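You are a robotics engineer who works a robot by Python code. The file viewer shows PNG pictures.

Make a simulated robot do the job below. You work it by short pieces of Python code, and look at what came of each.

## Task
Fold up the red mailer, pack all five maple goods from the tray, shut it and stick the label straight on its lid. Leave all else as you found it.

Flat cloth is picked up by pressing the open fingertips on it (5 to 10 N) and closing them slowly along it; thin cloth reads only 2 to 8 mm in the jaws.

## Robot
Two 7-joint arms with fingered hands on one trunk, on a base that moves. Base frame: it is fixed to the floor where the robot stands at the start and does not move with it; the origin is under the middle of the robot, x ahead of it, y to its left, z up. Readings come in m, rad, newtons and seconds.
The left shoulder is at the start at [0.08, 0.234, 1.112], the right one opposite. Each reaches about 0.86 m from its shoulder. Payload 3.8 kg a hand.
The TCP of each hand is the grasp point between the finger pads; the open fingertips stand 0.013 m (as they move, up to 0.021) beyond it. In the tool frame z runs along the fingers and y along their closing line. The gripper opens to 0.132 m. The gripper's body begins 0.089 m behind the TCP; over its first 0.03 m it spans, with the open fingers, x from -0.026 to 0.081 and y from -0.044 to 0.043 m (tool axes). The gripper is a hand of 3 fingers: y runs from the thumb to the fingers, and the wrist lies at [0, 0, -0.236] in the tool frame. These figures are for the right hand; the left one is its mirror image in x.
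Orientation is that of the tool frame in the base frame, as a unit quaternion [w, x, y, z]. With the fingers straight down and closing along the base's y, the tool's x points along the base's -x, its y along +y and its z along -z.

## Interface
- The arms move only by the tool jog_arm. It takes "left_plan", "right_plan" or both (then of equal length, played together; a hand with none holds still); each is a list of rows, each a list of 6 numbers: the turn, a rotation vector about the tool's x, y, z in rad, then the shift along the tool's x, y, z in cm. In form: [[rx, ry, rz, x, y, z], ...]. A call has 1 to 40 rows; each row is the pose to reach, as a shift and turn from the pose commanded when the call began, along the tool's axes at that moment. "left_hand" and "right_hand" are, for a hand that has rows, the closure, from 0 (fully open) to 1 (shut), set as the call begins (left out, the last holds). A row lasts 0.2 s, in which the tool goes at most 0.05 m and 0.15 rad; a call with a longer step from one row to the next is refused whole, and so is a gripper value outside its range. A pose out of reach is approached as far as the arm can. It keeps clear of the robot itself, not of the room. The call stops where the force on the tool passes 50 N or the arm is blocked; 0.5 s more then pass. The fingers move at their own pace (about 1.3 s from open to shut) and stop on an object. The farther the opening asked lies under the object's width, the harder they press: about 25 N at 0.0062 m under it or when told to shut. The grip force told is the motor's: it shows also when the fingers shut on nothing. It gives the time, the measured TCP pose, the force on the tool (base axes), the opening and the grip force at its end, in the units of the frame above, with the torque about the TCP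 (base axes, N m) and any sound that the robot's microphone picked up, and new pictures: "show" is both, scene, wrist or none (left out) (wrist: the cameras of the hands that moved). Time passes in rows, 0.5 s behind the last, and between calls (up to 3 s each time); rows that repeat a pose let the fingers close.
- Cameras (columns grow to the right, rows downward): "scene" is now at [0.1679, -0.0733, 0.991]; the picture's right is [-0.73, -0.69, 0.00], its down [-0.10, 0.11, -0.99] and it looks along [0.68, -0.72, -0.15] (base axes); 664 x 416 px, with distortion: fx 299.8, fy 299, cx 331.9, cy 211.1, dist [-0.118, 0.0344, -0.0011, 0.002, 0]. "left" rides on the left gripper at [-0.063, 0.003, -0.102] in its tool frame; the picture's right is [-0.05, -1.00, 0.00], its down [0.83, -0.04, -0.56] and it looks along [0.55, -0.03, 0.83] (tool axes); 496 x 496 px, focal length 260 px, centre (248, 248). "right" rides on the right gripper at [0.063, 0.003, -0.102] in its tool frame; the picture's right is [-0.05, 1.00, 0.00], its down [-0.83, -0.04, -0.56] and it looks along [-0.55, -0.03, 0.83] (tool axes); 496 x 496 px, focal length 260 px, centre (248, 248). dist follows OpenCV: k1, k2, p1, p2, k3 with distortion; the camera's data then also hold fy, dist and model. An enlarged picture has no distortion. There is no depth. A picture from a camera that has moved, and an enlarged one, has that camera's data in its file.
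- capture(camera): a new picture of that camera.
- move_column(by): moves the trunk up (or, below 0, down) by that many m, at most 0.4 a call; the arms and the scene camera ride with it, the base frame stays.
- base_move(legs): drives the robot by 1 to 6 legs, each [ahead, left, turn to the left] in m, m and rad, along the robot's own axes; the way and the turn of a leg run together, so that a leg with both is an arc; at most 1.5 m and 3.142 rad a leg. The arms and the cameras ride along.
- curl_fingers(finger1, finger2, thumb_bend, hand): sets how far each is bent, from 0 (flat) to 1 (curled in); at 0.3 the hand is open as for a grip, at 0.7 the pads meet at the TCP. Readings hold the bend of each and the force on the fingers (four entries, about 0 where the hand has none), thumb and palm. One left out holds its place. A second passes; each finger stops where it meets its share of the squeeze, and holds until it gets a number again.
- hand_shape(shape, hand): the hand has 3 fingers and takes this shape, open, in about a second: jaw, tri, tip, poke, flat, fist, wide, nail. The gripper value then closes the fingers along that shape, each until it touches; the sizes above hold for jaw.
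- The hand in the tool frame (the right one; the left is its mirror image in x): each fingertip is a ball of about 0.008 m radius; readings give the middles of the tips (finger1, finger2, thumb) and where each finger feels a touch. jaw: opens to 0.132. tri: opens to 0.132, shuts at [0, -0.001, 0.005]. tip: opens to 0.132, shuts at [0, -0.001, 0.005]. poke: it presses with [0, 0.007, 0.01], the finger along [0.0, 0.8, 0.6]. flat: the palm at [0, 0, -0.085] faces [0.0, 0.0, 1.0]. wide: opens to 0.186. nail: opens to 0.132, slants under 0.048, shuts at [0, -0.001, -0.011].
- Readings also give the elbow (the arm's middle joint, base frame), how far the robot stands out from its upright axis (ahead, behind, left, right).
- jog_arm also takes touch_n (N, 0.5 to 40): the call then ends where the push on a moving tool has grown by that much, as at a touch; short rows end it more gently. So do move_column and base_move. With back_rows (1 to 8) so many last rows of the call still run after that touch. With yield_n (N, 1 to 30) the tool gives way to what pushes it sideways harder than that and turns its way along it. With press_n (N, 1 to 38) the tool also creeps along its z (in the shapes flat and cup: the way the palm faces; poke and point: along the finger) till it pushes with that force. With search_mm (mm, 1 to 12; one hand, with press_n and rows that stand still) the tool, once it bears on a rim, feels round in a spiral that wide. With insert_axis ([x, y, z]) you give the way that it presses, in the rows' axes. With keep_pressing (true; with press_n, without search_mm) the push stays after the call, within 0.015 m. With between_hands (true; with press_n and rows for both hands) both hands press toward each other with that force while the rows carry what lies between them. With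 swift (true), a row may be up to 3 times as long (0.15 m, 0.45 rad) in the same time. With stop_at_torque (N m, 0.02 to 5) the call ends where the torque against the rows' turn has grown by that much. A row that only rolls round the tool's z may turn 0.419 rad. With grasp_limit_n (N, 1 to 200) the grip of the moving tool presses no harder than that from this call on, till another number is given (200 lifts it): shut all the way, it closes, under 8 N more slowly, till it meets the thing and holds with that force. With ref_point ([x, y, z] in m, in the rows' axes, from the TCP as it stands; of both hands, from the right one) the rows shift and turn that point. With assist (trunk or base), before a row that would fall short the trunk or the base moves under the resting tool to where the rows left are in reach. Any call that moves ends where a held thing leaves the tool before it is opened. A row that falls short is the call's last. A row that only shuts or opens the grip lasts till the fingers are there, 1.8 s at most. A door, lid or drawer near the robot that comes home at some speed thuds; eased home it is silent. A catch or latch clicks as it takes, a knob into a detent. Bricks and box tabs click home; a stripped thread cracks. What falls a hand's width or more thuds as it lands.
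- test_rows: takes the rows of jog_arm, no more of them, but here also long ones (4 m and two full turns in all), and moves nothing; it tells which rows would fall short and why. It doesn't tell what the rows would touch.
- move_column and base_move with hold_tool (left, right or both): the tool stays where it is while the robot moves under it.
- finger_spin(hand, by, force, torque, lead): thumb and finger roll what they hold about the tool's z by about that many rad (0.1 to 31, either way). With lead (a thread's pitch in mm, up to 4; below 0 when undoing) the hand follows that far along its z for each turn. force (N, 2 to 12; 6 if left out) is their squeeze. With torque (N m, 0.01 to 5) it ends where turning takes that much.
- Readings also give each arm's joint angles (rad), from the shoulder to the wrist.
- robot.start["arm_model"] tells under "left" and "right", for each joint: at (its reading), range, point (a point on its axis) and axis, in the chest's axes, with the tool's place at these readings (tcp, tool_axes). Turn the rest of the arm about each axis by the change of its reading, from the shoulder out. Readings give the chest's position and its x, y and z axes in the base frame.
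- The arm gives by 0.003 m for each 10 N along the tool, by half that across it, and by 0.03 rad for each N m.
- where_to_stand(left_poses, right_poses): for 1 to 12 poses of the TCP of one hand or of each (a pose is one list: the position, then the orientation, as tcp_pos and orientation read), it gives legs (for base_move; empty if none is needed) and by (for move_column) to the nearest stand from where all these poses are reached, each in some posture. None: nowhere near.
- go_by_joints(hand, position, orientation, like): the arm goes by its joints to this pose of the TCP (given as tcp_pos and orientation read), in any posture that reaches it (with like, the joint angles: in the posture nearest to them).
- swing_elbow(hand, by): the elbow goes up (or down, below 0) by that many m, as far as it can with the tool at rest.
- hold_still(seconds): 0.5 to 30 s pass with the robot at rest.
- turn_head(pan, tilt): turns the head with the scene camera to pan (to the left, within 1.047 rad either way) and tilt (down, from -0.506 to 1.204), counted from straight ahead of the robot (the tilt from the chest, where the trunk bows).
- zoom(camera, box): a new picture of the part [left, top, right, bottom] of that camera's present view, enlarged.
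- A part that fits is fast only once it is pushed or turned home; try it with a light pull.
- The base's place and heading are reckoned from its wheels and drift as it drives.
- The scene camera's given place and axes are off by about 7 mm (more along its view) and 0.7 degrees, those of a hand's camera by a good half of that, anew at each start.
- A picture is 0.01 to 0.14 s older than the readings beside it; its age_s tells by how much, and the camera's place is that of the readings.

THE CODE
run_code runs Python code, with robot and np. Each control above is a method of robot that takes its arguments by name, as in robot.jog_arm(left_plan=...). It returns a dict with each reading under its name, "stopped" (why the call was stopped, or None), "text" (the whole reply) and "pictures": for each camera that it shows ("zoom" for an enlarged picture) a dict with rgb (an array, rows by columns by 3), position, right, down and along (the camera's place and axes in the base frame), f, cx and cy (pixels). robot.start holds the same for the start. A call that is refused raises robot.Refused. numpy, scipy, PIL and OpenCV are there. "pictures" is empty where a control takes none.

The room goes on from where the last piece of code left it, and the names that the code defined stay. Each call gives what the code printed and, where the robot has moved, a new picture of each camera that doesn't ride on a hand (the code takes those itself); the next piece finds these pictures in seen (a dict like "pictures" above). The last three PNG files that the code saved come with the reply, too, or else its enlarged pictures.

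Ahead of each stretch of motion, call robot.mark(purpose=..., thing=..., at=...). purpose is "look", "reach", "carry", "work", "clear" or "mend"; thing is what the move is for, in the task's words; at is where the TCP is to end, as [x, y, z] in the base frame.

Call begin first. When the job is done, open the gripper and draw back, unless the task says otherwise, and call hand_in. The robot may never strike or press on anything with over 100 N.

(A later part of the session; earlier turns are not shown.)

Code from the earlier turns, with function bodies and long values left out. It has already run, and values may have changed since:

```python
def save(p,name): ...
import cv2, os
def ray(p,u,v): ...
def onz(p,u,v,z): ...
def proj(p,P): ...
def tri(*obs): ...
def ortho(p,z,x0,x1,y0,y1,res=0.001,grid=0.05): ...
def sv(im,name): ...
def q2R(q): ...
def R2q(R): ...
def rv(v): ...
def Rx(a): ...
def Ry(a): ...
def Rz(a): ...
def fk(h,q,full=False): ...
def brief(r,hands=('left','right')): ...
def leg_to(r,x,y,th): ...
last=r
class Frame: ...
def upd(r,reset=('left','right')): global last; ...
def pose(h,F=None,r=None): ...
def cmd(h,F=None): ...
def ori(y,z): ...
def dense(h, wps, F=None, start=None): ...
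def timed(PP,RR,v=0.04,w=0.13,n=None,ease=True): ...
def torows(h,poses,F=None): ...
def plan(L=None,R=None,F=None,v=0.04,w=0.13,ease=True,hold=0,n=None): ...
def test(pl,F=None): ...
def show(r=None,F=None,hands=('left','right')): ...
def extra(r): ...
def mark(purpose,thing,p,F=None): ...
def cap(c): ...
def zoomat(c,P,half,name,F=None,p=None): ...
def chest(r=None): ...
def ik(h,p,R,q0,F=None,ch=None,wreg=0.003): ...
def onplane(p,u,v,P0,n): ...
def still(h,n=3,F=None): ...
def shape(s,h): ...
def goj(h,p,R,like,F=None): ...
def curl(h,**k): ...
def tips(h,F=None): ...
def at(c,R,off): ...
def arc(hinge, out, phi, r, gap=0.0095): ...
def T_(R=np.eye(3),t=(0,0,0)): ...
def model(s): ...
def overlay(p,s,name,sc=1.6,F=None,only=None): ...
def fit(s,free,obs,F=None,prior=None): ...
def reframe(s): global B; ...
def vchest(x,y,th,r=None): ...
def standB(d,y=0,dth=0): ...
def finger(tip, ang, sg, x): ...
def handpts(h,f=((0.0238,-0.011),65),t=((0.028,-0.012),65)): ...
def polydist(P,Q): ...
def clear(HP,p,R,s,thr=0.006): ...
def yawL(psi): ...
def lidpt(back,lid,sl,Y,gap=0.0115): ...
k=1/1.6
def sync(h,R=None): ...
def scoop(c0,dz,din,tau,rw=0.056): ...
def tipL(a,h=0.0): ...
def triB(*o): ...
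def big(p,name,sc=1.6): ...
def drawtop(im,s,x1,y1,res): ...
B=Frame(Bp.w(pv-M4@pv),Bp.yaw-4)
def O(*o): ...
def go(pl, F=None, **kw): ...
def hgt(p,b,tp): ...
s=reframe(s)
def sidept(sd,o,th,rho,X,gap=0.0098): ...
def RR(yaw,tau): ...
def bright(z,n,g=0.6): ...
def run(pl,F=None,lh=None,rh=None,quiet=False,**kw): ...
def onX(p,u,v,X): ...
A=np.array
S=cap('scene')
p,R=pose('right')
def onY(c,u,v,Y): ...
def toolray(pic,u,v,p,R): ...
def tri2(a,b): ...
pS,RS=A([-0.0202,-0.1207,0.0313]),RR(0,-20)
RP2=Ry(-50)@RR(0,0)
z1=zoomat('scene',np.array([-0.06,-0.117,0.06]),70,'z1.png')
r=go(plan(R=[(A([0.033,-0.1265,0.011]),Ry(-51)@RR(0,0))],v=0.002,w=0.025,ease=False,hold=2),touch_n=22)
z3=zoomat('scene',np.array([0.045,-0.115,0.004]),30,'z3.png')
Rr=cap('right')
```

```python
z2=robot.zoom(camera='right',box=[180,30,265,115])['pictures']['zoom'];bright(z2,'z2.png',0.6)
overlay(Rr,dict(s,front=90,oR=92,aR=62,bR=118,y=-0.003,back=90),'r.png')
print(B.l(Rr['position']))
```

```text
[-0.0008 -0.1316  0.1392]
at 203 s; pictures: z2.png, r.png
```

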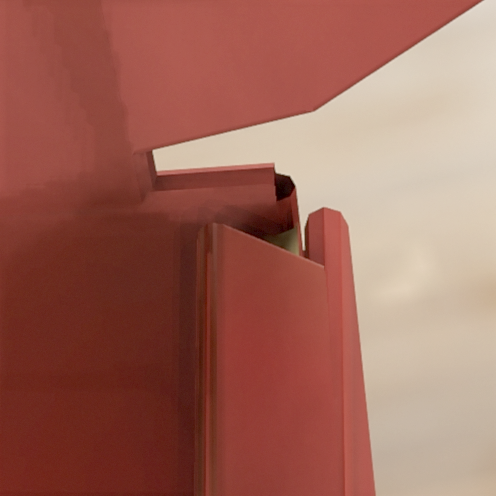

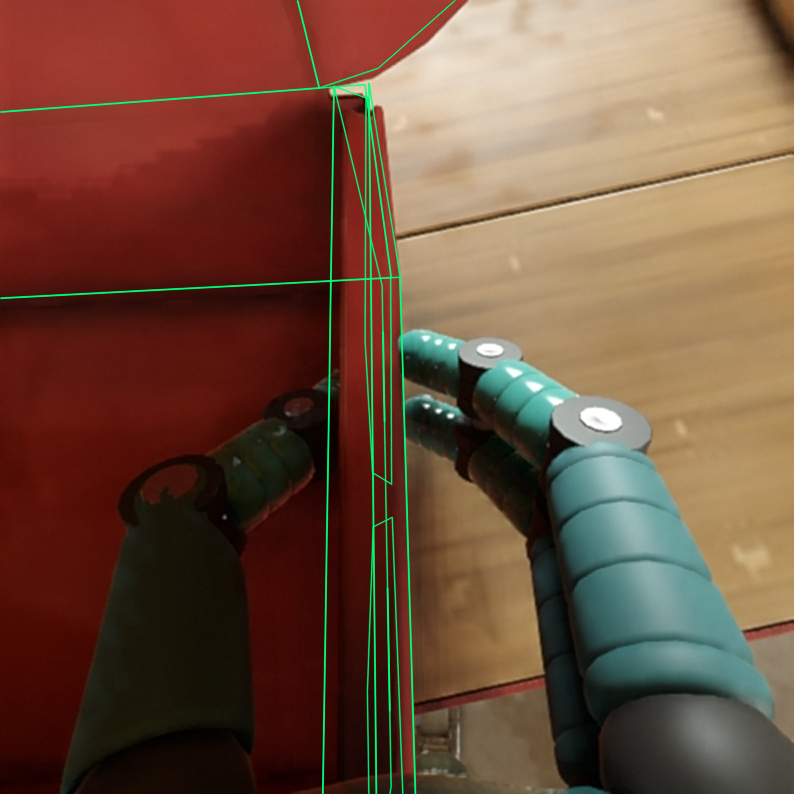

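```python
zl=zoomat('left',np.array([-0.042,0.117,0.003]),45,'zl.png');bright(zl,'zl.png',0.5)
p,R=cmd('right')
r=go(plan(R=[(p+[0,0.0005,0],R)],v=0.002,ease=False,hold=4),rh=1.0,grasp_limit_n=3)
z3=zoomat('scene',np.array([0.045,-0.115,0.004]),30,'z3.png');bright(z3,'z3.png',0.42)
z2=robot.zoom(camera='right',box=[180,30,265,115])['pictures']['zoom'];bright(z2,'z2.png',0.6)
show()
```

```text
t 204.3 stopped: None sound: None
  right p [ 0.0329 -0.1254  0.0246] z [ 0.74  0.02 -0.67] y [ 0.01 -1.   -0.02] F [-0.  -9.1 29.2] w 0.0071 gf 3.6 ff [1.9, 2.9, 0.0, 0.0, 1.9, 26.1] j [ 1.39  0.78 -1.61  2.15 -2.76  1.47  0.33]
   > left_touch: [-, [0.0159, 0.0722, 0.0113], [-0.0004, -0.0276, 0.0019]]
   > right_touch: [[0.0113, 0.0007, 0.0053], [-0.0122, 0.0013, 0.0059], [0.0006, -0.0089, 0.0035]]
   > right joints allow a turn about the tool's z of: [2.618, -4.363]
t 204.3 stopped: None sound: None
  left p [-0.0477  0.046   0.031 ] z [-0.13 -0.55 -0.83] y [ 0.99  0.   -0.16] F [-1.9 -0.2  9.8] w 0.0775 gf 5.6 ff [0.0, 9.9, 0.1, 0.0, 1.0, 0.0] j [ 0.98  0.93 -0.89  1.83 -1.45  1.24 -2.19]
  right p [ 0.0329 -0.1254  0.0246] z [ 0.74  0.02 -0.67] y [ 0.01 -1.   -0.02] F [-0.  -9.1 29.2] w 0.0071 gf 3.6 ff [1.9, 2.9, 0.0, 0.0, 1.9, 26.1] j [ 1.39  0.78 -1.61  2.15 -2.76  1.47  0.33]
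at 204 s; pictures: scene, zl.png, z3.png, z2.png
```

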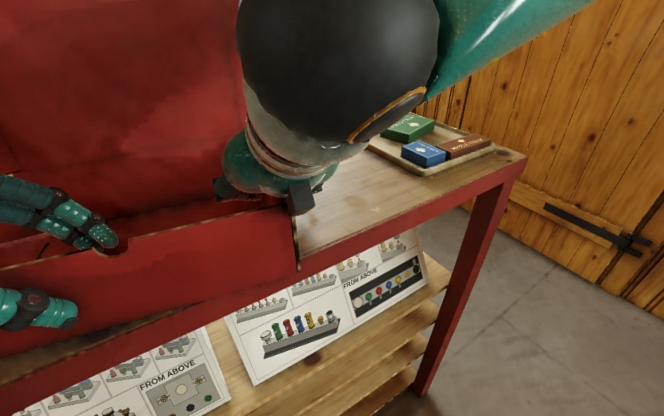

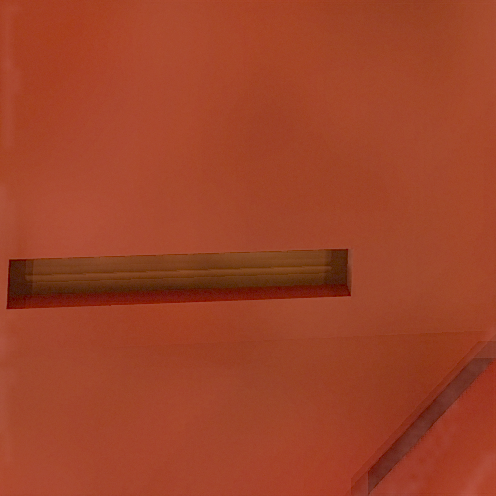

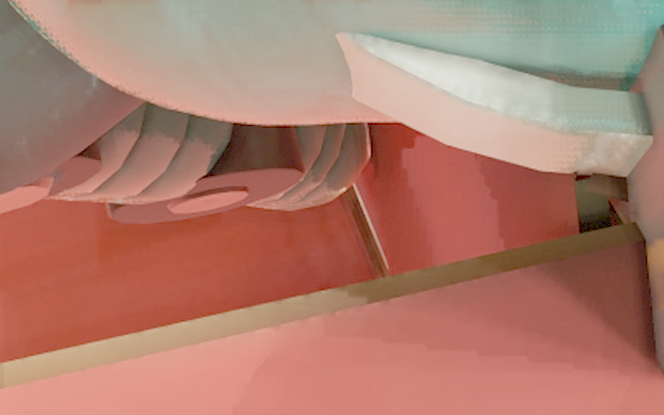

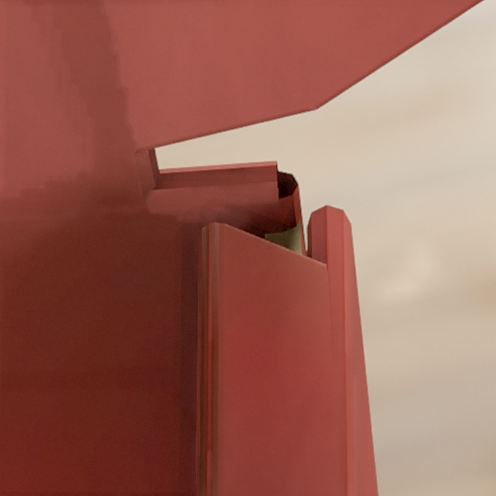

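```python
print(last['right_fingertips'])
RP2=Ry(-49)@RR(0,0)
r=go(plan(R=[(A([0.033,-0.1262,0.024]),RP2),(A([0.033,-0.1245,0.029]),RP2)],v=0.005,ease=False,hold=1),rh=1-0.011/0.186,grasp_limit_n=3)
print(last['right_fingertips'])
z3=zoomat('scene',np.array([0.045,-0.115,0.004]),30,'z3.png');bright(z3,'z3.png',0.42)
z2=robot.zoom(camera='right',box=[180,30,265,115])['pictures']['zoom'];bright(z2,'z2.png',0.6)
show()
```

```text
[[0.0121, 0.0073, 0.0055], [-0.0123, 0.0062, 0.0048], [-0.0002, -0.0164, 0.0041]]
t 206.4 stopped: None sound: None
  right p [ 0.0338 -0.1251  0.0294] z [ 0.75  0.   -0.66] y [ 0. -1. -0.] F [ 1.6 -1.1  4.7] w 0.0129 gf 3.1 ff [0.8, 1.1, 0.0, 0.0, 0.6, 3.0] j [ 1.4   0.77 -1.61  2.15 -2.77  1.51  0.34]
   > left_touch: [-, [0.0164, 0.0711, 0.0124], [-0.0013, -0.029, 0.0022]]
   > right_touch: [[0.012, 0.0021, 0.005], [-0.012, 0.0025, 0.0049], [0.0005, -0.0097, 0.0029]]
   > right joints allow a turn about the tool's z of: [2.793, -4.363]
[[0.0119, 0.0085, 0.0051], [-0.0117, 0.009, 0.0048], [-0.0001, -0.0179, 0.0031]]
t 206.4 stopped: None sound: None
  left p [-0.0469  0.0462  0.0313] z [-0.13 -0.55 -0.83] y [ 0.99  0.   -0.16] F [-2.   0.8 10.1] w 0.0779 gf 5.2 ff [0.0, 9.6, 0.1, 0.1, 1.7, 0.1] j [ 0.98  0.93 -0.89  1.83 -1.45  1.24 -2.19]
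  right p [ 0.0338 -0.1251  0.0294] z [ 0.75  0.   -0.66] y [ 0. -1. -0.] F [ 1.6 -1.1  4.7] w 0.0129 gf 3.1 ff [0.8, 1.1, 0.0, 0.0, 0.6, 3.0] j [ 1.4   0.77 -1.61  2.15 -2.77  1.51  0.34]
at 207 s; pictures: scene, z3.png, z2.png
```

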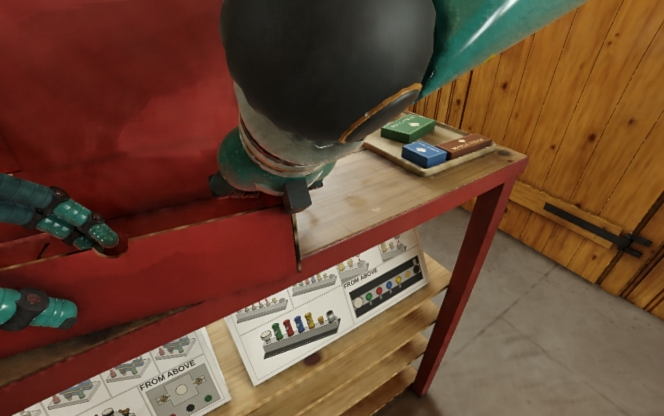

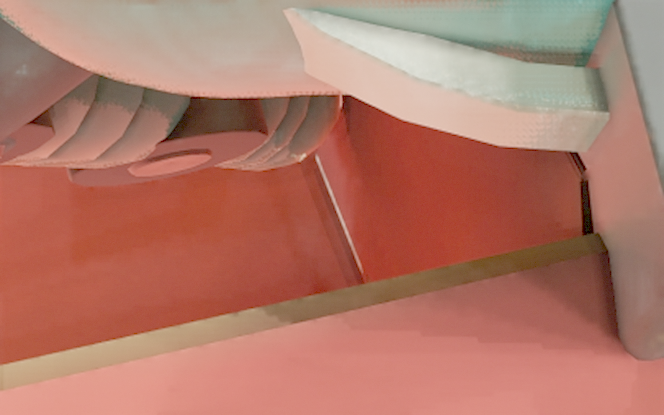

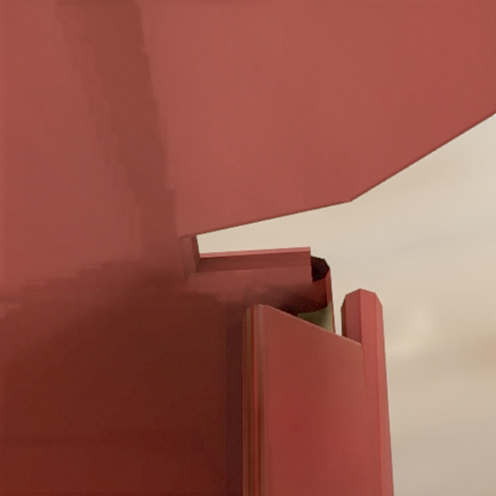

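```python
r=go(plan(R=[(A([0.033,-0.1255,0.021]),RP2)],v=0.004,ease=False,hold=1))
z3=zoomat('scene',np.array([0.045,-0.115,0.004]),30,'z1.png');bright(z3,'z1.png',0.42)
r=go(plan(R=[(A([0.033,-0.1265,0.021]),RP2)],v=0.002,ease=False,hold=4),rh=1.0,grasp_limit_n=6)
print(last['right_fingertips'])
z3=zoomat('scene',np.array([0.045,-0.115,0.004]),30,'z3.png');bright(z3,'z3.png',0.42)
z2=robot.zoom(camera='right',box=[180,30,265,115])['pictures']['zoom'];bright(z2,'z2.png',0.6)
```

```text
t 207.9 stopped: None sound: None
  right p [ 0.0318 -0.1258  0.0256] z [ 0.74  0.01 -0.68] y [ 0.   -1.   -0.01] F [-0.9 -0.8 16.4] w 0.0112 gf 1.5 ff [0.8, 0.8, 0.1, 0.0, 0.3, 14.2] j [ 1.39  0.78 -1.6   2.14 -2.74  1.48  0.33]
   > left_touch: [-, [0.0167, 0.0705, 0.0101], [-0.001, -0.0282, 0.0026]]
   > right_touch: [[0.0105, 0.0019, 0.0047], [-0.0119, 0.0005, 0.0044], -]
   > right joints allow a turn about the tool's z of: [2.793, -4.363]
t 209.3 stopped: None sound: None
  right p [ 0.0316 -0.1271  0.026 ] z [ 0.74  0.   -0.67] y [-0. -1. -0.] F [ 0.2  0.2 13. ] w 0.0098 gf 5.6 ff [2.0, 2.2, 0.0, 0.1, 2.9, 12.3] j [ 1.39  0.78 -1.6   2.14 -2.75  1.49  0.33]
   > left_touch: [-, [0.0149, 0.0716, 0.0112], [-0.001, -0.028, 0.0021]]
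   > right_touch: [[0.0125, 0.001, 0.005], [-0.0119, 0.0011, 0.005], [0.0003, -0.0089, 0.0031]]
   > right joints allow a turn about the tool's z of: [2.793, -4.363]
[[0.012, 0.0076, 0.0058], [-0.0121, 0.0073, 0.005], [-0.0005, -0.0152, 0.0033]]
at 209 s; pictures: scene, z1.png, z3.png, z2.png
```

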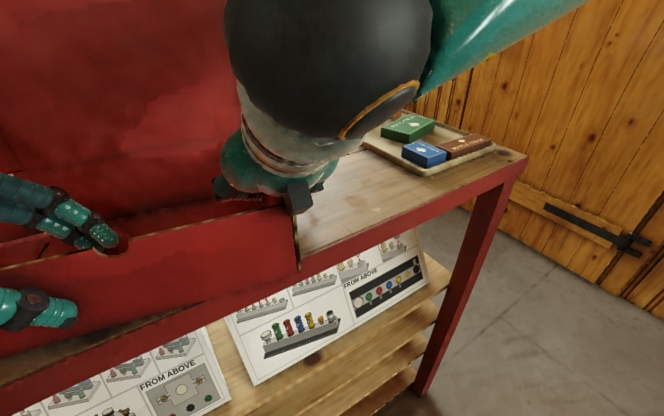

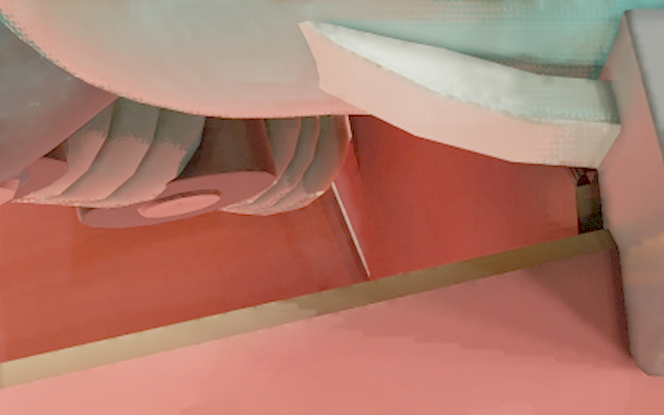

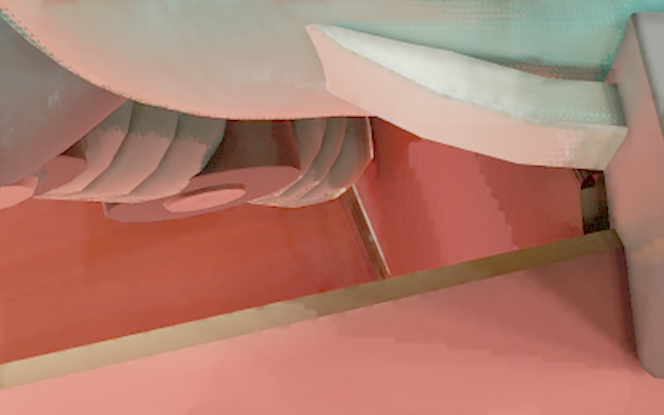

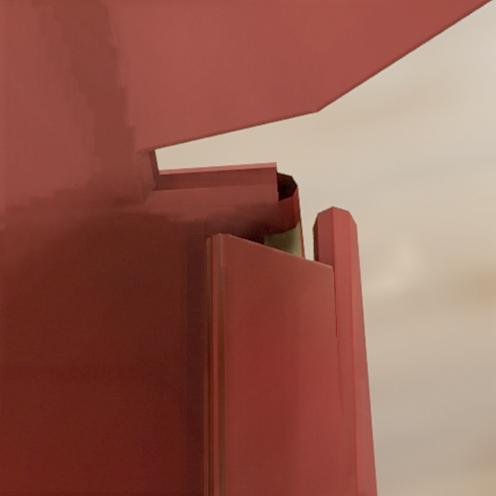

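```python
r=go(plan(R=[(A([0.0335,-0.1265,0.012]),Ry(-50)@RR(0,0))],v=0.003,ease=False,hold=2))
print(last['right_fingertips'])
z3=zoomat('scene',np.array([0.045,-0.115,0.004]),30,'z3.png');bright(z3,'z3.png',0.42)
z2=robot.zoom(camera='right',box=[180,30,265,115])['pictures']['zoom'];bright(z2,'z2.png',0.6)
```

```text
t 210.8 stopped: None sound: None
  right p [ 0.033  -0.1259  0.0241] z [ 0.73  0.01 -0.68] y [ 0.   -1.   -0.01] F [ 0.3 -4.3 33.6] w 0.0096 gf 5.8 ff [2.6, 3.4, 0.1, 0.0, 2.7, 27.4] j [ 1.39  0.78 -1.6   2.14 -2.74  1.47  0.32]
   > left_touch: [-, [0.0166, 0.072, 0.0116], [-0.0008, -0.0284, 0.0024]]
   > right_touch: [[0.011, 0.0008, 0.0047], [-0.0115, 0.0007, 0.0054], [-0.0002, -0.0076, 0.0024]]
   > right joints allow a turn about the tool's z of: [2.618, -4.363]
[[0.012, 0.0076, 0.0058], [-0.0121, 0.0073, 0.005], [-0.0005, -0.0152, 0.0033]]
at 211 s; pictures: scene, z3.png, z2.png
```

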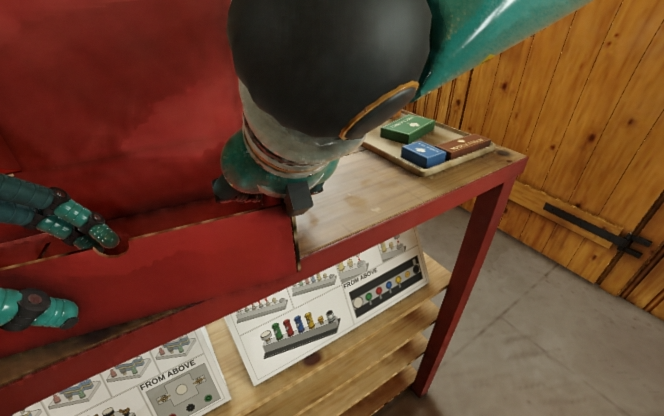

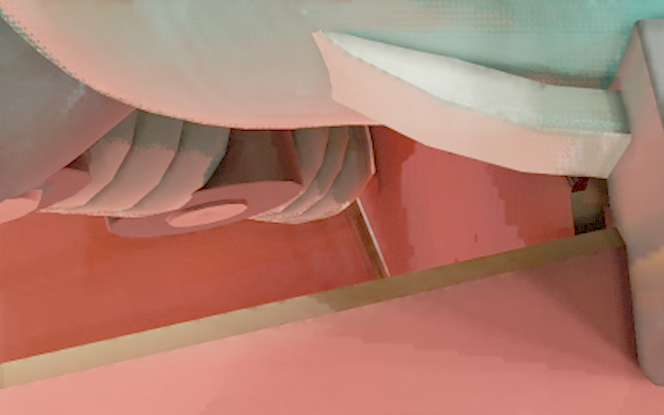

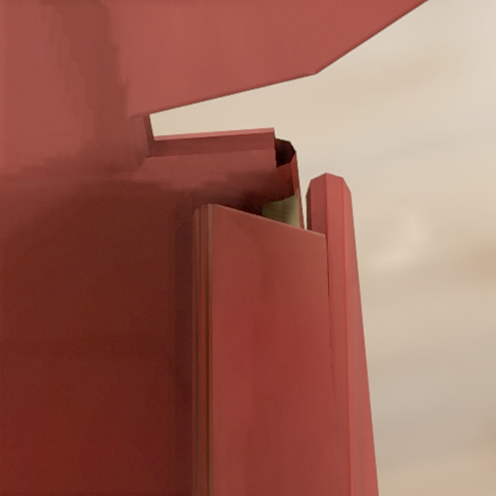

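```python
r=go(plan(R=[(A([0.0335,-0.1255,0.016]),Ry(-49)@RR(0,0))],v=0.003,ease=False,hold=1),rh=1-0.022/0.186,grasp_limit_n=6)
z3=zoomat('scene',np.array([0.045,-0.115,0.004]),30,'z1.png');bright(z3,'z1.png',0.42)
r=go(plan(R=[(A([0.033,-0.1235,0.033]),Ry(-45)@RR(0,0))],v=0.004,ease=False,hold=1))
print(last['right_fingertips'])
z3=zoomat('scene',np.array([0.045,-0.115,0.004]),30,'z3.png');bright(z3,'z3.png',0.42)
z2=robot.zoom(camera='right',box=[180,30,300,150])['pictures']['zoom'];bright(z2,'z2.png',0.6)
```

```text
t 211.9 stopped: None sound: None
  right p [ 0.0313 -0.1249  0.0238] z [ 0.73  0.01 -0.68] y [ 0.01 -1.   -0.01] F [-0.4 -4.5 20.7] w 0.0254 gf 0.0 ff [0.0, 0.0, 0.1, 0.0, 0.0, 21.5] j [ 1.39  0.78 -1.6   2.14 -2.74  1.47  0.32]
   > left_touch: [-, [0.016, 0.0724, 0.0113], [-0.0015, -0.0282, 0.0023]]
   > right joints allow a turn about the tool's z of: [2.793, -4.363]
t 213.2 stopped: None sound: None
  right p [ 0.0325 -0.1238  0.0334] z [ 0.71 -0.   -0.7 ] y [-0. -1.  0.] F [0.  1.8 1.1] w 0.0224 gf 0.1 ff [0.1, 0.1, 0.1, 0.0, 0.5, 0.0] j [ 1.43  0.78 -1.59  2.14 -2.66  1.48  0.31]
   > left_touch: [-, [0.0157, 0.0713, 0.0116], [-0.0014, -0.0289, 0.0025]]
   > right_touch: [-, -, [-0.0008, -0.0111, 0.0048]]
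   > right joints allow a turn about the tool's z of: [3.142, -4.363]
[[0.0128, 0.0184, 0.0049], [-0.0118, 0.0189, 0.0048], [-0.0004, -0.0199, 0.004]]
at 213 s; pictures: scene, z1.png, z3.png, z2.png
```

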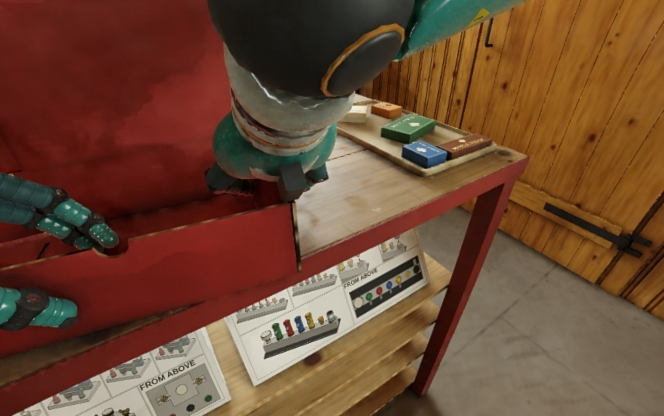

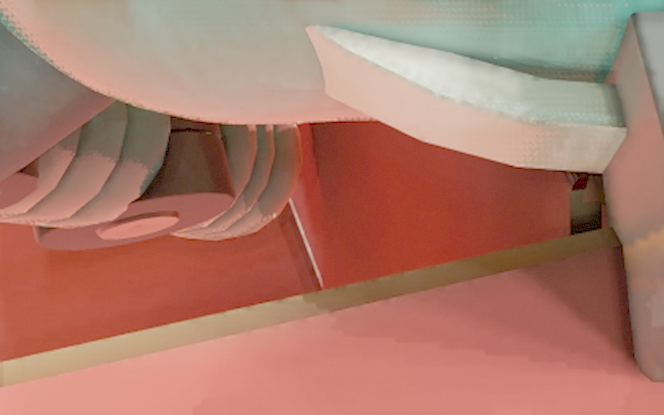

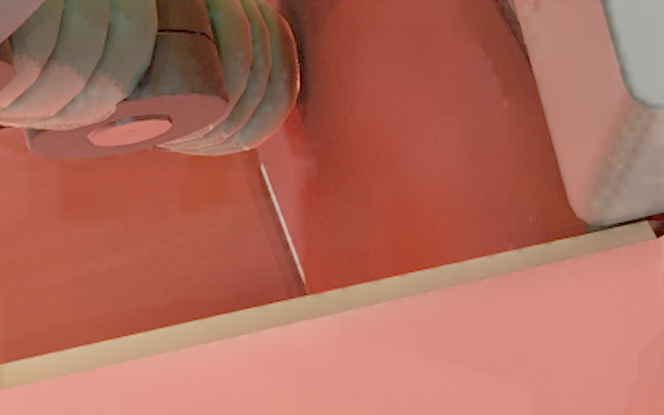

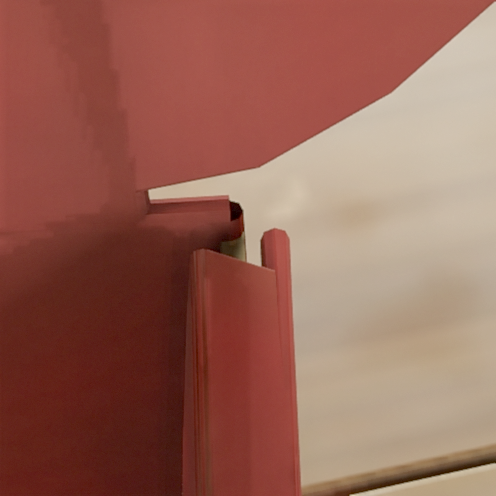

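```python
r=curl('left',thumb_bend=0.475)
z3=zoomat('scene',np.array([-0.07,-0.115,0.075]),30,'z3.png');bright(z3,'z3.png',0.5)
z1=zoomat('scene',np.array([0.045,-0.115,0.004]),30,'z1.png');bright(z1,'z1.png',0.42)
show()
```

```text
left [[-0.0115, 0.0561, 0.0054], [0.0123, 0.0656, 0.004], [-0.0004, -0.0438, 0.0031]] [0.41, 0.35, 0.45] [0.0, 8.9, 0.0, 0.1, 0.0, 0.1] fingers
t 214.1 stopped: None sound: None
  left p [-0.0455  0.0458  0.0322] z [-0.13 -0.55 -0.83] y [ 0.99  0.01 -0.16] F [-1.3  0.6  8.2] w 0.0852 gf 4.3 ff [0.0, 8.9, 0.0, 0.1, 0.0, 0.1] j [ 0.98  0.93 -0.89  1.82 -1.45  1.25 -2.19]
  right p [ 0.0323 -0.1239  0.0312] z [ 0.71 -0.   -0.7 ] y [-0. -1.  0.] F [-0.5  0.3 -0.5] w 0.0215 gf 0.0 ff [0.0, 0.1, 0.0, 0.0, 0.7, 0.0] j [ 1.43  0.78 -1.59  2.14 -2.66  1.48  0.31]
at 214 s; pictures: scene, z3.png, z1.png
```

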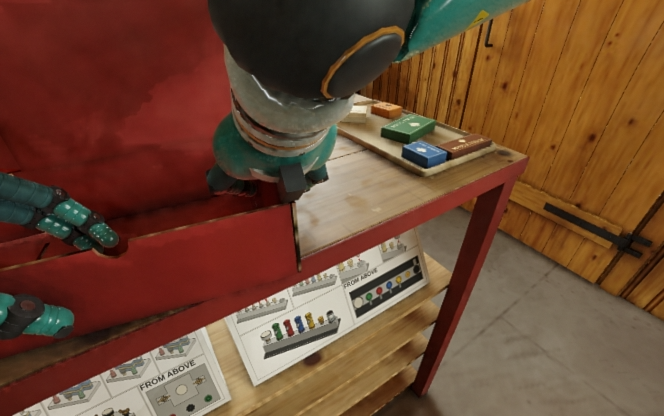

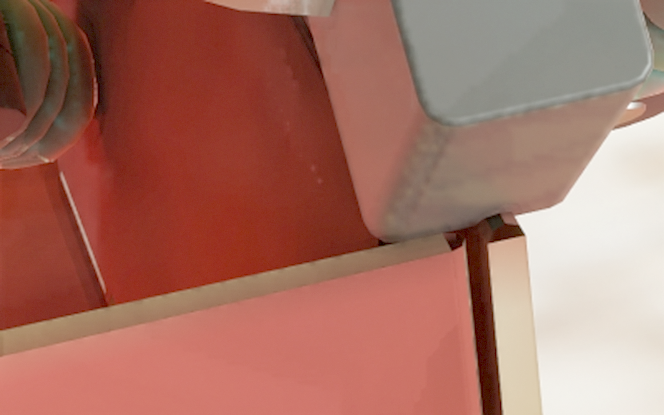

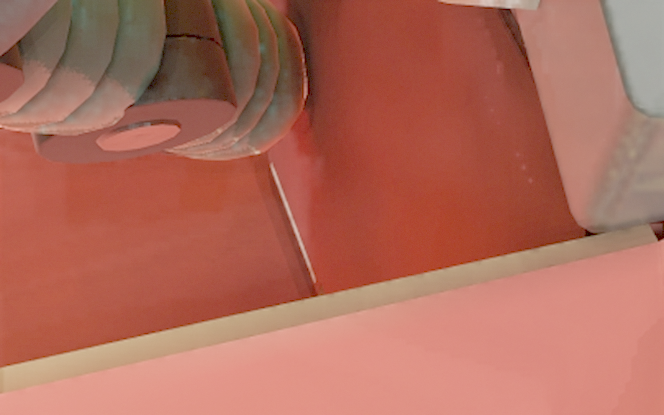

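```python
r=go(plan(R=[(A([0.033,-0.1215,0.027]),Ry(-47)@RR(0,0)),(A([0.033,-0.1215,0.016]),Ry(-49)@RR(0,0))],v=0.005,ease=False,hold=1))
z2=robot.zoom(camera='right',box=[180,30,265,115])['pictures']['zoom'];bright(z2,'z1.png',0.6)
r=go(plan(R=[(A([0.033,-0.1235,0.016]),Ry(-49)@RR(0,0))],v=0.002,ease=False,hold=4),rh=1.0,grasp_limit_n=6)
print(last['right_fingertips'])
z3=zoomat('scene',np.array([0.045,-0.115,0.004]),30,'z3.png');bright(z3,'z3.png',0.42)
z2=robot.zoom(camera='right',box=[180,30,265,115])['pictures']['zoom'];bright(z2,'z2.png',0.6)
```

```text
t 215.4 stopped: None sound: None
  right p [ 0.0333 -0.1215  0.0231] z [ 0.72  0.01 -0.69] y [ 0.01 -1.   -0.01] F [ 3.8 -1.2 25.3] w 0.022 gf 0.1 ff [0.1, 0.0, 0.0, 0.0, 0.0, 24.4] j [ 1.4   0.77 -1.6   2.13 -2.71  1.47  0.32]
   > left_touch: [-, [0.0164, 0.0708, 0.0111], -]
   > right joints allow a turn about the tool's z of: [2.793, -4.363]
t 216.7 stopped: None sound: None
  right p [ 0.032  -0.1212  0.0247] z [ 0.72  0.01 -0.69] y [ 0.   -1.   -0.01] F [ 2.7  1.6 23.1] w 0.0087 gf 5.8 ff [2.1, 2.9, 0.0, 0.0, 6.7, 22.9] j [ 1.4   0.77 -1.6   2.13 -2.71  1.47  0.32]
   > left_touch: [-, [0.0153, 0.0703, 0.0116], -]
   > right_touch: [[0.0127, 0.0059, 0.0049], [-0.0118, 0.0057, 0.004], [-0.0002, -0.0069, 0.0057]]
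   > right joints allow a turn about the tool's z of: [2.793, -4.363]
[[0.012, 0.0126, 0.0046], [-0.0115, 0.0117, 0.0051], [0.0, -0.0134, 0.0041]]
at 217 s; pictures: scene, z1.png, z3.png, z2.png
```

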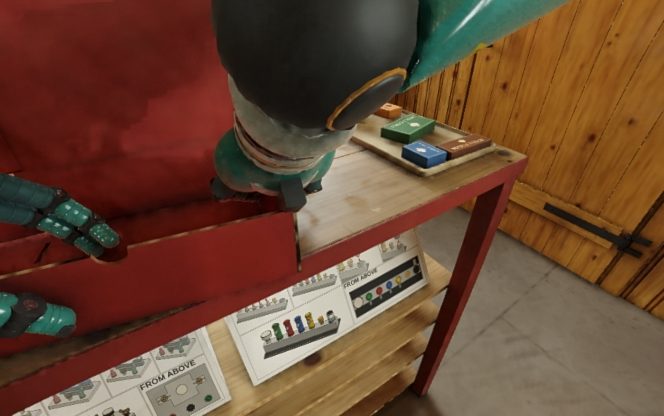

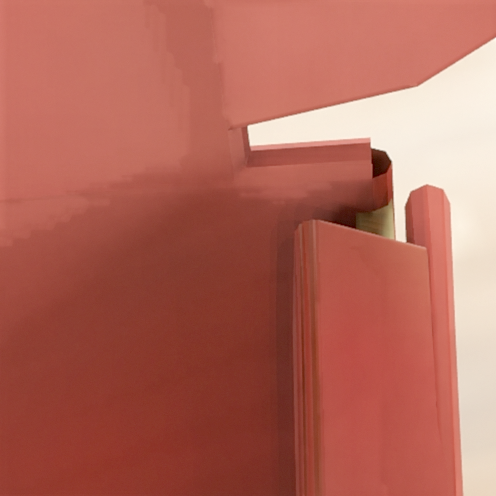

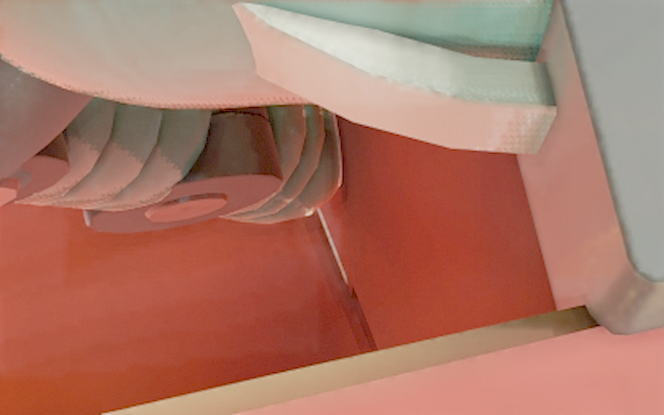

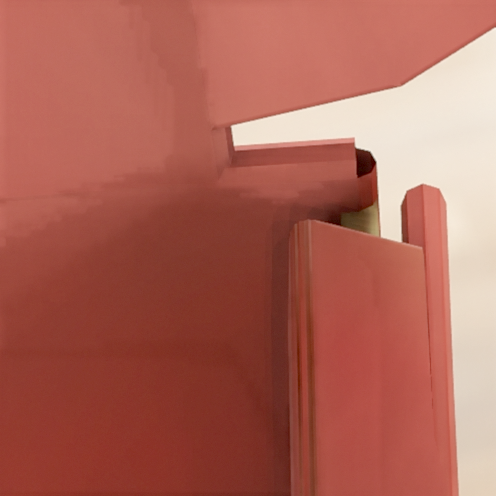

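```python
RP3=Rx(-12)@Ry(-46)@RR(0,0)
r=go(plan(R=[(A([0.033,-0.1215,0.028]),Ry(-47)@RR(0,0)),(A([0.033,-0.1205,0.035]),RP3)],v=0.007,w=0.07,ease=False),rh=1-0.016/0.186,grasp_limit_n=6)
r=curl('left',thumb_bend=0.515)
r=go(plan(R=[(A([0.033,-0.1225,0.034]),RP3)],v=0.002,ease=False,hold=3),rh=1.0,grasp_limit_n=6)
print(last['right_fingertips'])
z3=zoomat('scene',np.array([0.045,-0.115,0.004]),30,'z3.png');bright(z3,'z3.png',0.42)
z2=zoomat('right',np.array([0.072,-0.12,0.07]),45,'z2.png');bright(z2,'z2.png',0.6)
z1=zoomat('right',np.array([0.045,-0.116,0.004]),45,'z1.png');bright(z1,'z1.png',0.45)
```

```text
t 218.1 stopped: None sound: None
  right p [ 0.0336 -0.1215  0.0352] z [ 0.72 -0.14 -0.68] y [ 0.01 -0.98  0.21] F [ 1.4  0.8 -0.7] w 0.0159 gf 0.0 ff [0.0, 0.0, 0.0, 0.0, 0.7, 0.0] j [ 1.48  0.66 -1.62  2.07 -2.6   1.64  0.22]
   > left_touch: [-, [0.0153, 0.0706, 0.0107], -]
   > right_touch: [-, -, [-0.0018, -0.0098, 0.006]]
   > right joints allow a turn about the tool's z of: [3.142, -4.014]
left [[-0.0115, 0.0561, 0.0054], [0.0122, 0.0667, 0.0028], [0.0003, -0.0371, 0.0023]] [0.41, 0.34, 0.5] [0.0, 9.7, 0.1, 0.1, 2.2, 0.1] fingers
t 221.1 stopped: None sound: None
  right p [ 0.0332 -0.1232  0.0328] z [ 0.72 -0.14 -0.68] y [ 0.   -0.98  0.21] F [ 0.5 -0.5 -2.7] w 0.009 gf 6.1 ff [1.9, 2.0, 0.0, 0.0, 2.9, 0.0] j [ 1.48  0.67 -1.63  2.08 -2.6   1.64  0.22]
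   > left_touch: [-, [0.0163, 0.072, 0.0104], [-0.0006, -0.0299, 0.0009]]
   > right_touch: [[0.0135, 0.0039, 0.0038], [-0.0121, 0.0009, 0.0043], [-0.0003, -0.0074, 0.0041]]
   > right joints allow a turn about the tool's z of: [3.142, -4.014]
[[0.0115, 0.0108, 0.0046], [-0.0125, 0.0077, 0.0054], [0.0, -0.0152, 0.0031]]
at 221 s; pictures: scene, z3.png, z2.png, z1.png
```

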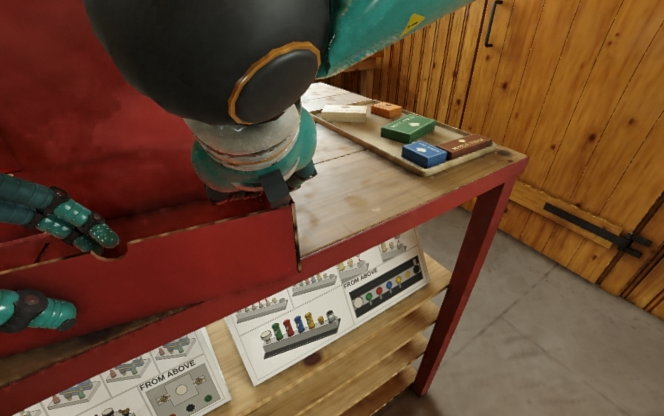

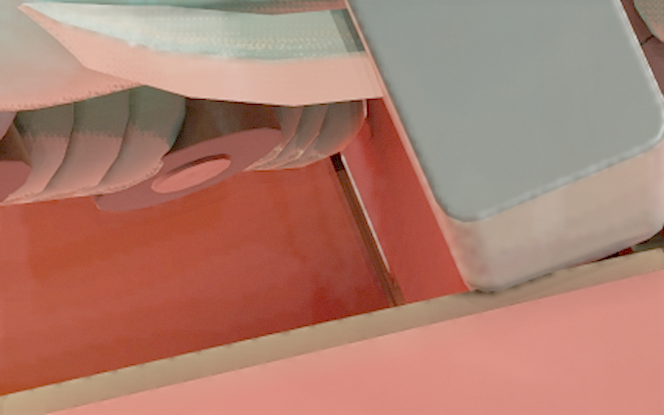

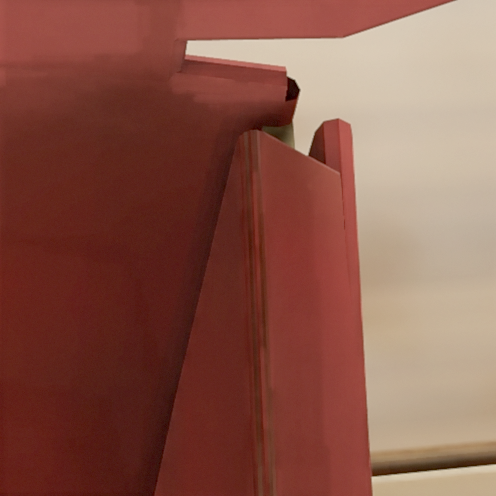

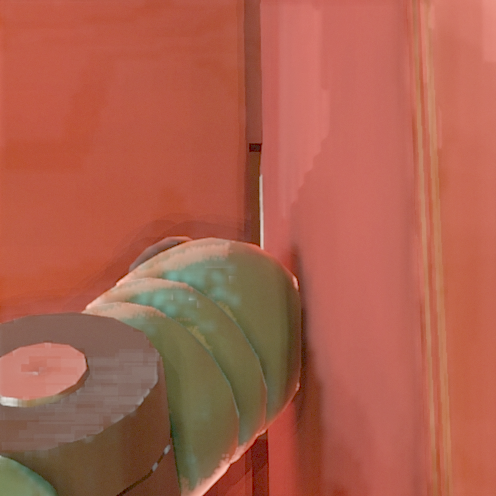

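```python
r=go(plan(R=[(A([0.033,-0.1225,0.012]),Rx(-12)@Ry(-48)@RR(0,0))],v=0.003,ease=False,hold=1),touch_n=26)
print(last['right_fingertips'])
z3=zoomat('scene',np.array([0.045,-0.115,0.004]),30,'z3.png');bright(z3,'z3.png',0.42)
z2=zoomat('right',np.array([0.072,-0.12,0.07]),45,'z2.png');bright(z2,'z2.png',0.6)
z1=zoomat('right',np.array([0.045,-0.116,0.004]),45,'z1.png');bright(z1,'z1.png',0.45)
```

```text
t 223.2 stopped: None sound: None
  right p [ 0.0312 -0.1205  0.0184] z [ 0.73 -0.15 -0.66] y [-0.01 -0.98  0.22] F [-0.4  3.2 15.9] w 0.009 gf 6.3 ff [3.6, 5.6, 0.0, 0.0, 2.7, 10.5] j [ 1.45  0.63 -1.65  2.04 -2.65  1.65  0.24]
   > left_touch: [-, [0.0159, 0.0721, 0.0109], [-0.001, -0.0287, 0.0002]]
   > right_touch: [[0.0119, 0.0074, 0.0045], [-0.0119, 0.0033, 0.0069], [-0.002, -0.0051, 0.004]]
   > right joints allow a turn about the tool's z of: [2.967, -4.189]
[[0.0124, 0.0135, 0.0049], [-0.0119, 0.009, 0.004], [0.0005, -0.012, 0.0031]]
at 223 s; pictures: scene, z3.png, z2.png, z1.png
```

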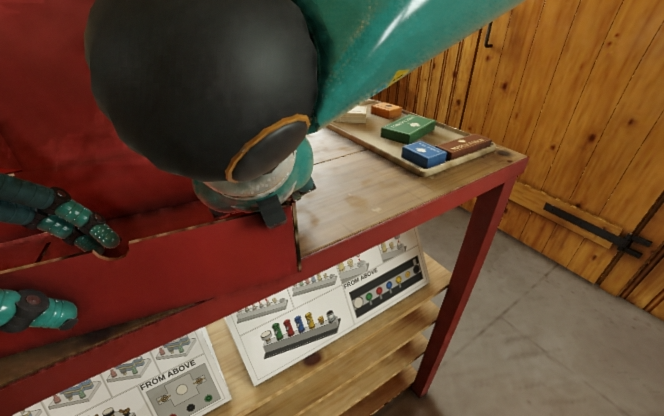

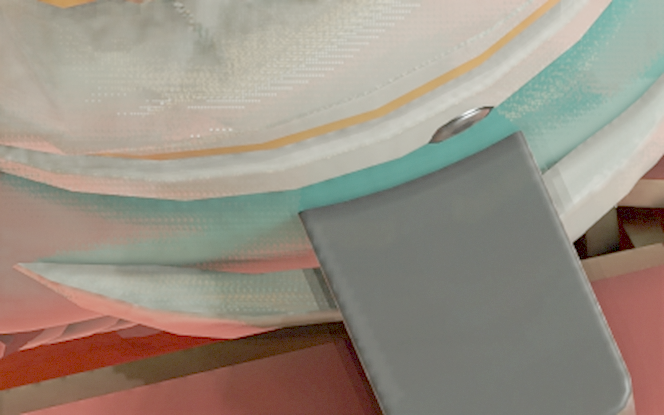

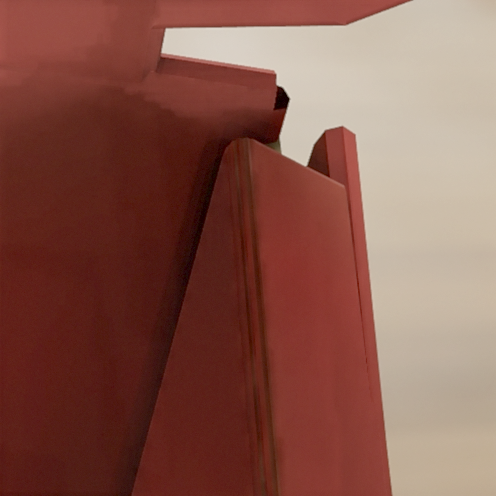

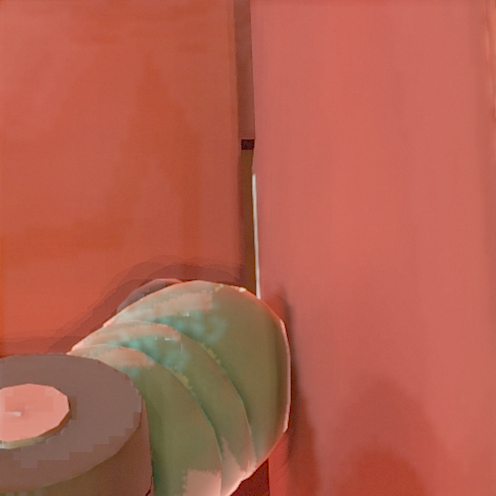

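```python
RP4=Rx(-6)@Ry(-47)@RR(0,0)
r=go(plan(R=[(A([0.033,-0.1222,0.031]),Rx(-11)@Ry(-47)@RR(0,0)),(A([0.033,-0.1222,0.033]),RP4)],v=0.006,w=0.05,ease=False))
r=go(plan(R=[(A([0.033,-0.1222,0.014]),Rx(-6)@Ry(-48)@RR(0,0))],v=0.003,ease=False,hold=1),touch_n=28)
print(last['right_fingertips'])
z3=zoomat('scene',np.array([0.0,-0.115,0.03]),55,'z3.png');bright(z3,'z3.png',0.45)
z2=zoomat('right',np.array([0.072,-0.12,0.07]),45,'z2.png');bright(z2,'z2.png',0.6)
z1=zoomat('right',np.array([0.045,-0.116,0.004]),45,'z1.png');bright(z1,'z1.png',0.45)
```

```text
t 224.4 stopped: None sound: None
  right p [ 0.0318 -0.123   0.0321] z [ 0.73 -0.08 -0.68] y [-0.   -0.99  0.11] F [ 0.7 -0.4 -0.9] w 0.0081 gf 6.3 ff [1.2, 3.0, 0.0, 0.0, 3.6, 0.3] j [ 1.45  0.71 -1.61  2.12 -2.66  1.59  0.27]
   > left_touch: [-, [0.0167, 0.0713, 0.0109], [-0.0011, -0.0305, 0.0011]]
   > right_touch: [[0.0117, 0.0039, 0.0045], [-0.0111, 0.0021, 0.0053], [0.0002, -0.0063, 0.0045]]
   > right joints allow a turn about the tool's z of: [2.967, -4.189]
t 226.2 stopped: None sound: None
  right p [ 0.0322 -0.1207  0.0232] z [ 0.73 -0.07 -0.69] y [ 0.   -0.99  0.1 ] F [ 1.6 -3.6 22.2] w 0.0086 gf 6.1 ff [3.0, 4.4, 0.0, 0.0, 2.9, 16.6] j [ 1.43  0.71 -1.62  2.1  -2.68  1.56  0.27]
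   > left_touch: [-, [0.0156, 0.0725, 0.0098], [-0.0014, -0.0292, 0.0007]]
   > right_touch: [[0.0114, 0.0064, 0.0058], [-0.0104, 0.004, 0.0051], [-0.0008, -0.0041, 0.003]]
   > right joints allow a turn about the tool's z of: [2.967, -4.189]
   > heard: click, click
[[0.0117, 0.0119, 0.0053], [-0.0116, 0.0102, 0.0064], [0.0, -0.0118, 0.003]]
at 226 s; pictures: scene, z3.png, z2.png, z1.png
```

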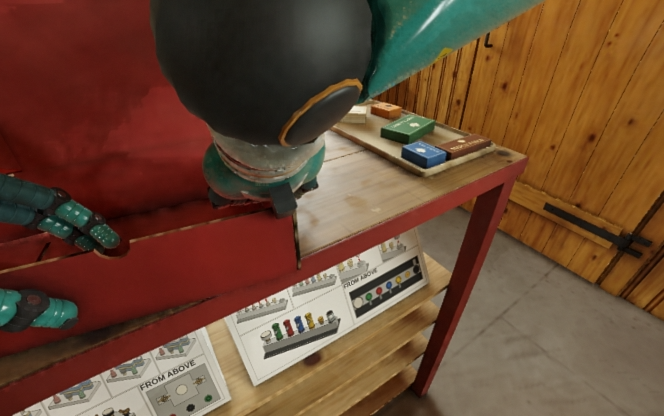

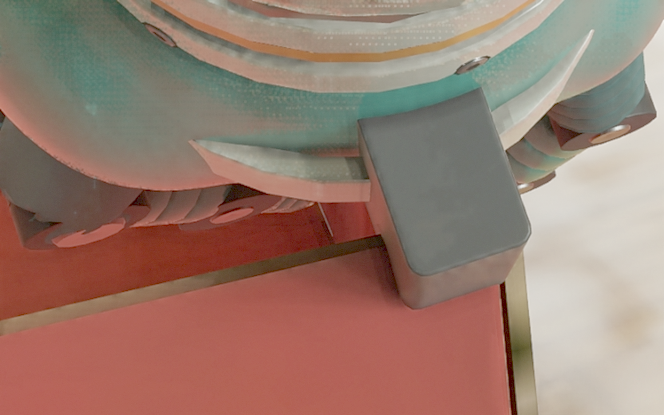

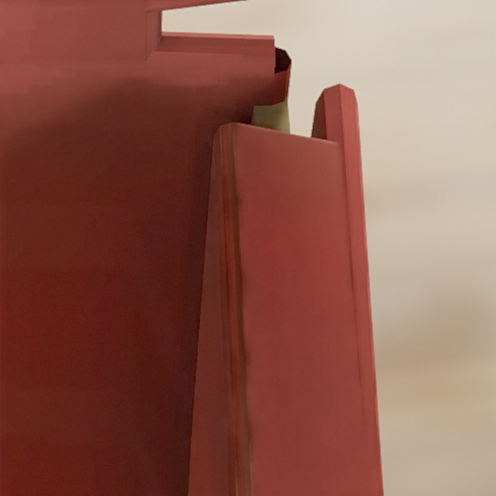

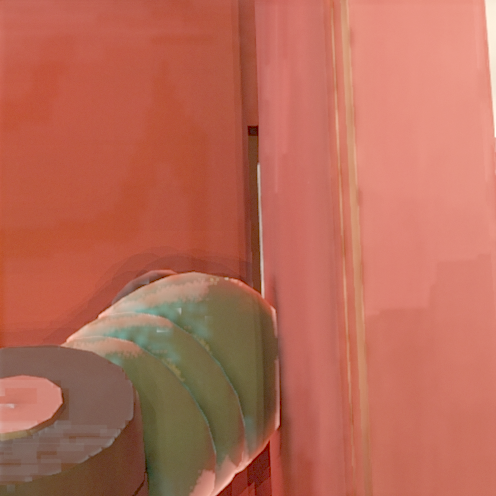

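```python
r=go(plan(R=[(A([0.033,-0.1222,0.0125]),Rx(-6.5)@Ry(-51)@RR(0,0))],v=0.003,w=0.02,ease=False,hold=2),touch_n=20)
z2=zoomat('right',np.array([0.072,-0.12,0.07]),45,'z3.png');bright(z2,'z3.png',0.6)
mark('clear','red mailer: right side',(0.025,-0.12,0.045))
r=go(plan(R=[(A([0.033,-0.1215,0.026]),Rx(-6)@Ry(-48)@RR(0,0)),(A([0.028,-0.1205,0.042]),Rx(-10)@Ry(-42)@RR(0,0))],v=0.008,ease=False),rh=1-0.03/0.186)
z2=zoomat('right',np.array([0.072,-0.12,0.07]),45,'z2.png');bright(z2,'z2.png',0.6)
z1=zoomat('right',np.array([0.02,-0.116,0.004]),110,'z1.png');bright(z1,'z1.png',0.45)
```

```text
t 227.3 stopped: None sound: None
  right p [ 0.0332 -0.1208  0.0236] z [ 0.74 -0.08 -0.67] y [-0.01 -0.99  0.12] F [ 3.5 -1.6 27.1] w 0.0083 gf 5.9 ff [4.0, 5.5, 0.0, 0.1, 2.0, 23.8] j [ 1.44  0.69 -1.64  2.09 -2.69  1.58  0.29]
   > left_touch: [-, [0.0162, 0.0725, 0.0095], [-0.0017, -0.0293, 0.0]]
   > right_touch: [[0.0118, 0.0068, 0.0051], [-0.011, 0.0051, 0.0049], [-0.0016, -0.0037, 0.0028]]
   > right joints allow a turn about the tool's z of: [2.793, -4.189]
t 229.2 stopped: None sound: None
  right p [ 0.0279 -0.1201  0.0412] z [ 0.67 -0.12 -0.73] y [ 0.   -0.99  0.17] F [ 0.3 -0.2  0.8] w 0.0305 gf 0.0 ff [0.0, 0.0, 0.0, 0.0, 0.1, 0.0] j [ 1.5   0.69 -1.58  2.09 -2.51  1.61  0.21]
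   > left_touch: [-, [0.0162, 0.0726, 0.0113], [-0.0003, -0.0298, 0.0011]]
   > right joints allow a turn about the tool's z of: [3.316, -4.014]
at 229 s; pictures: scene, z3.png, z2.png, z1.png
```

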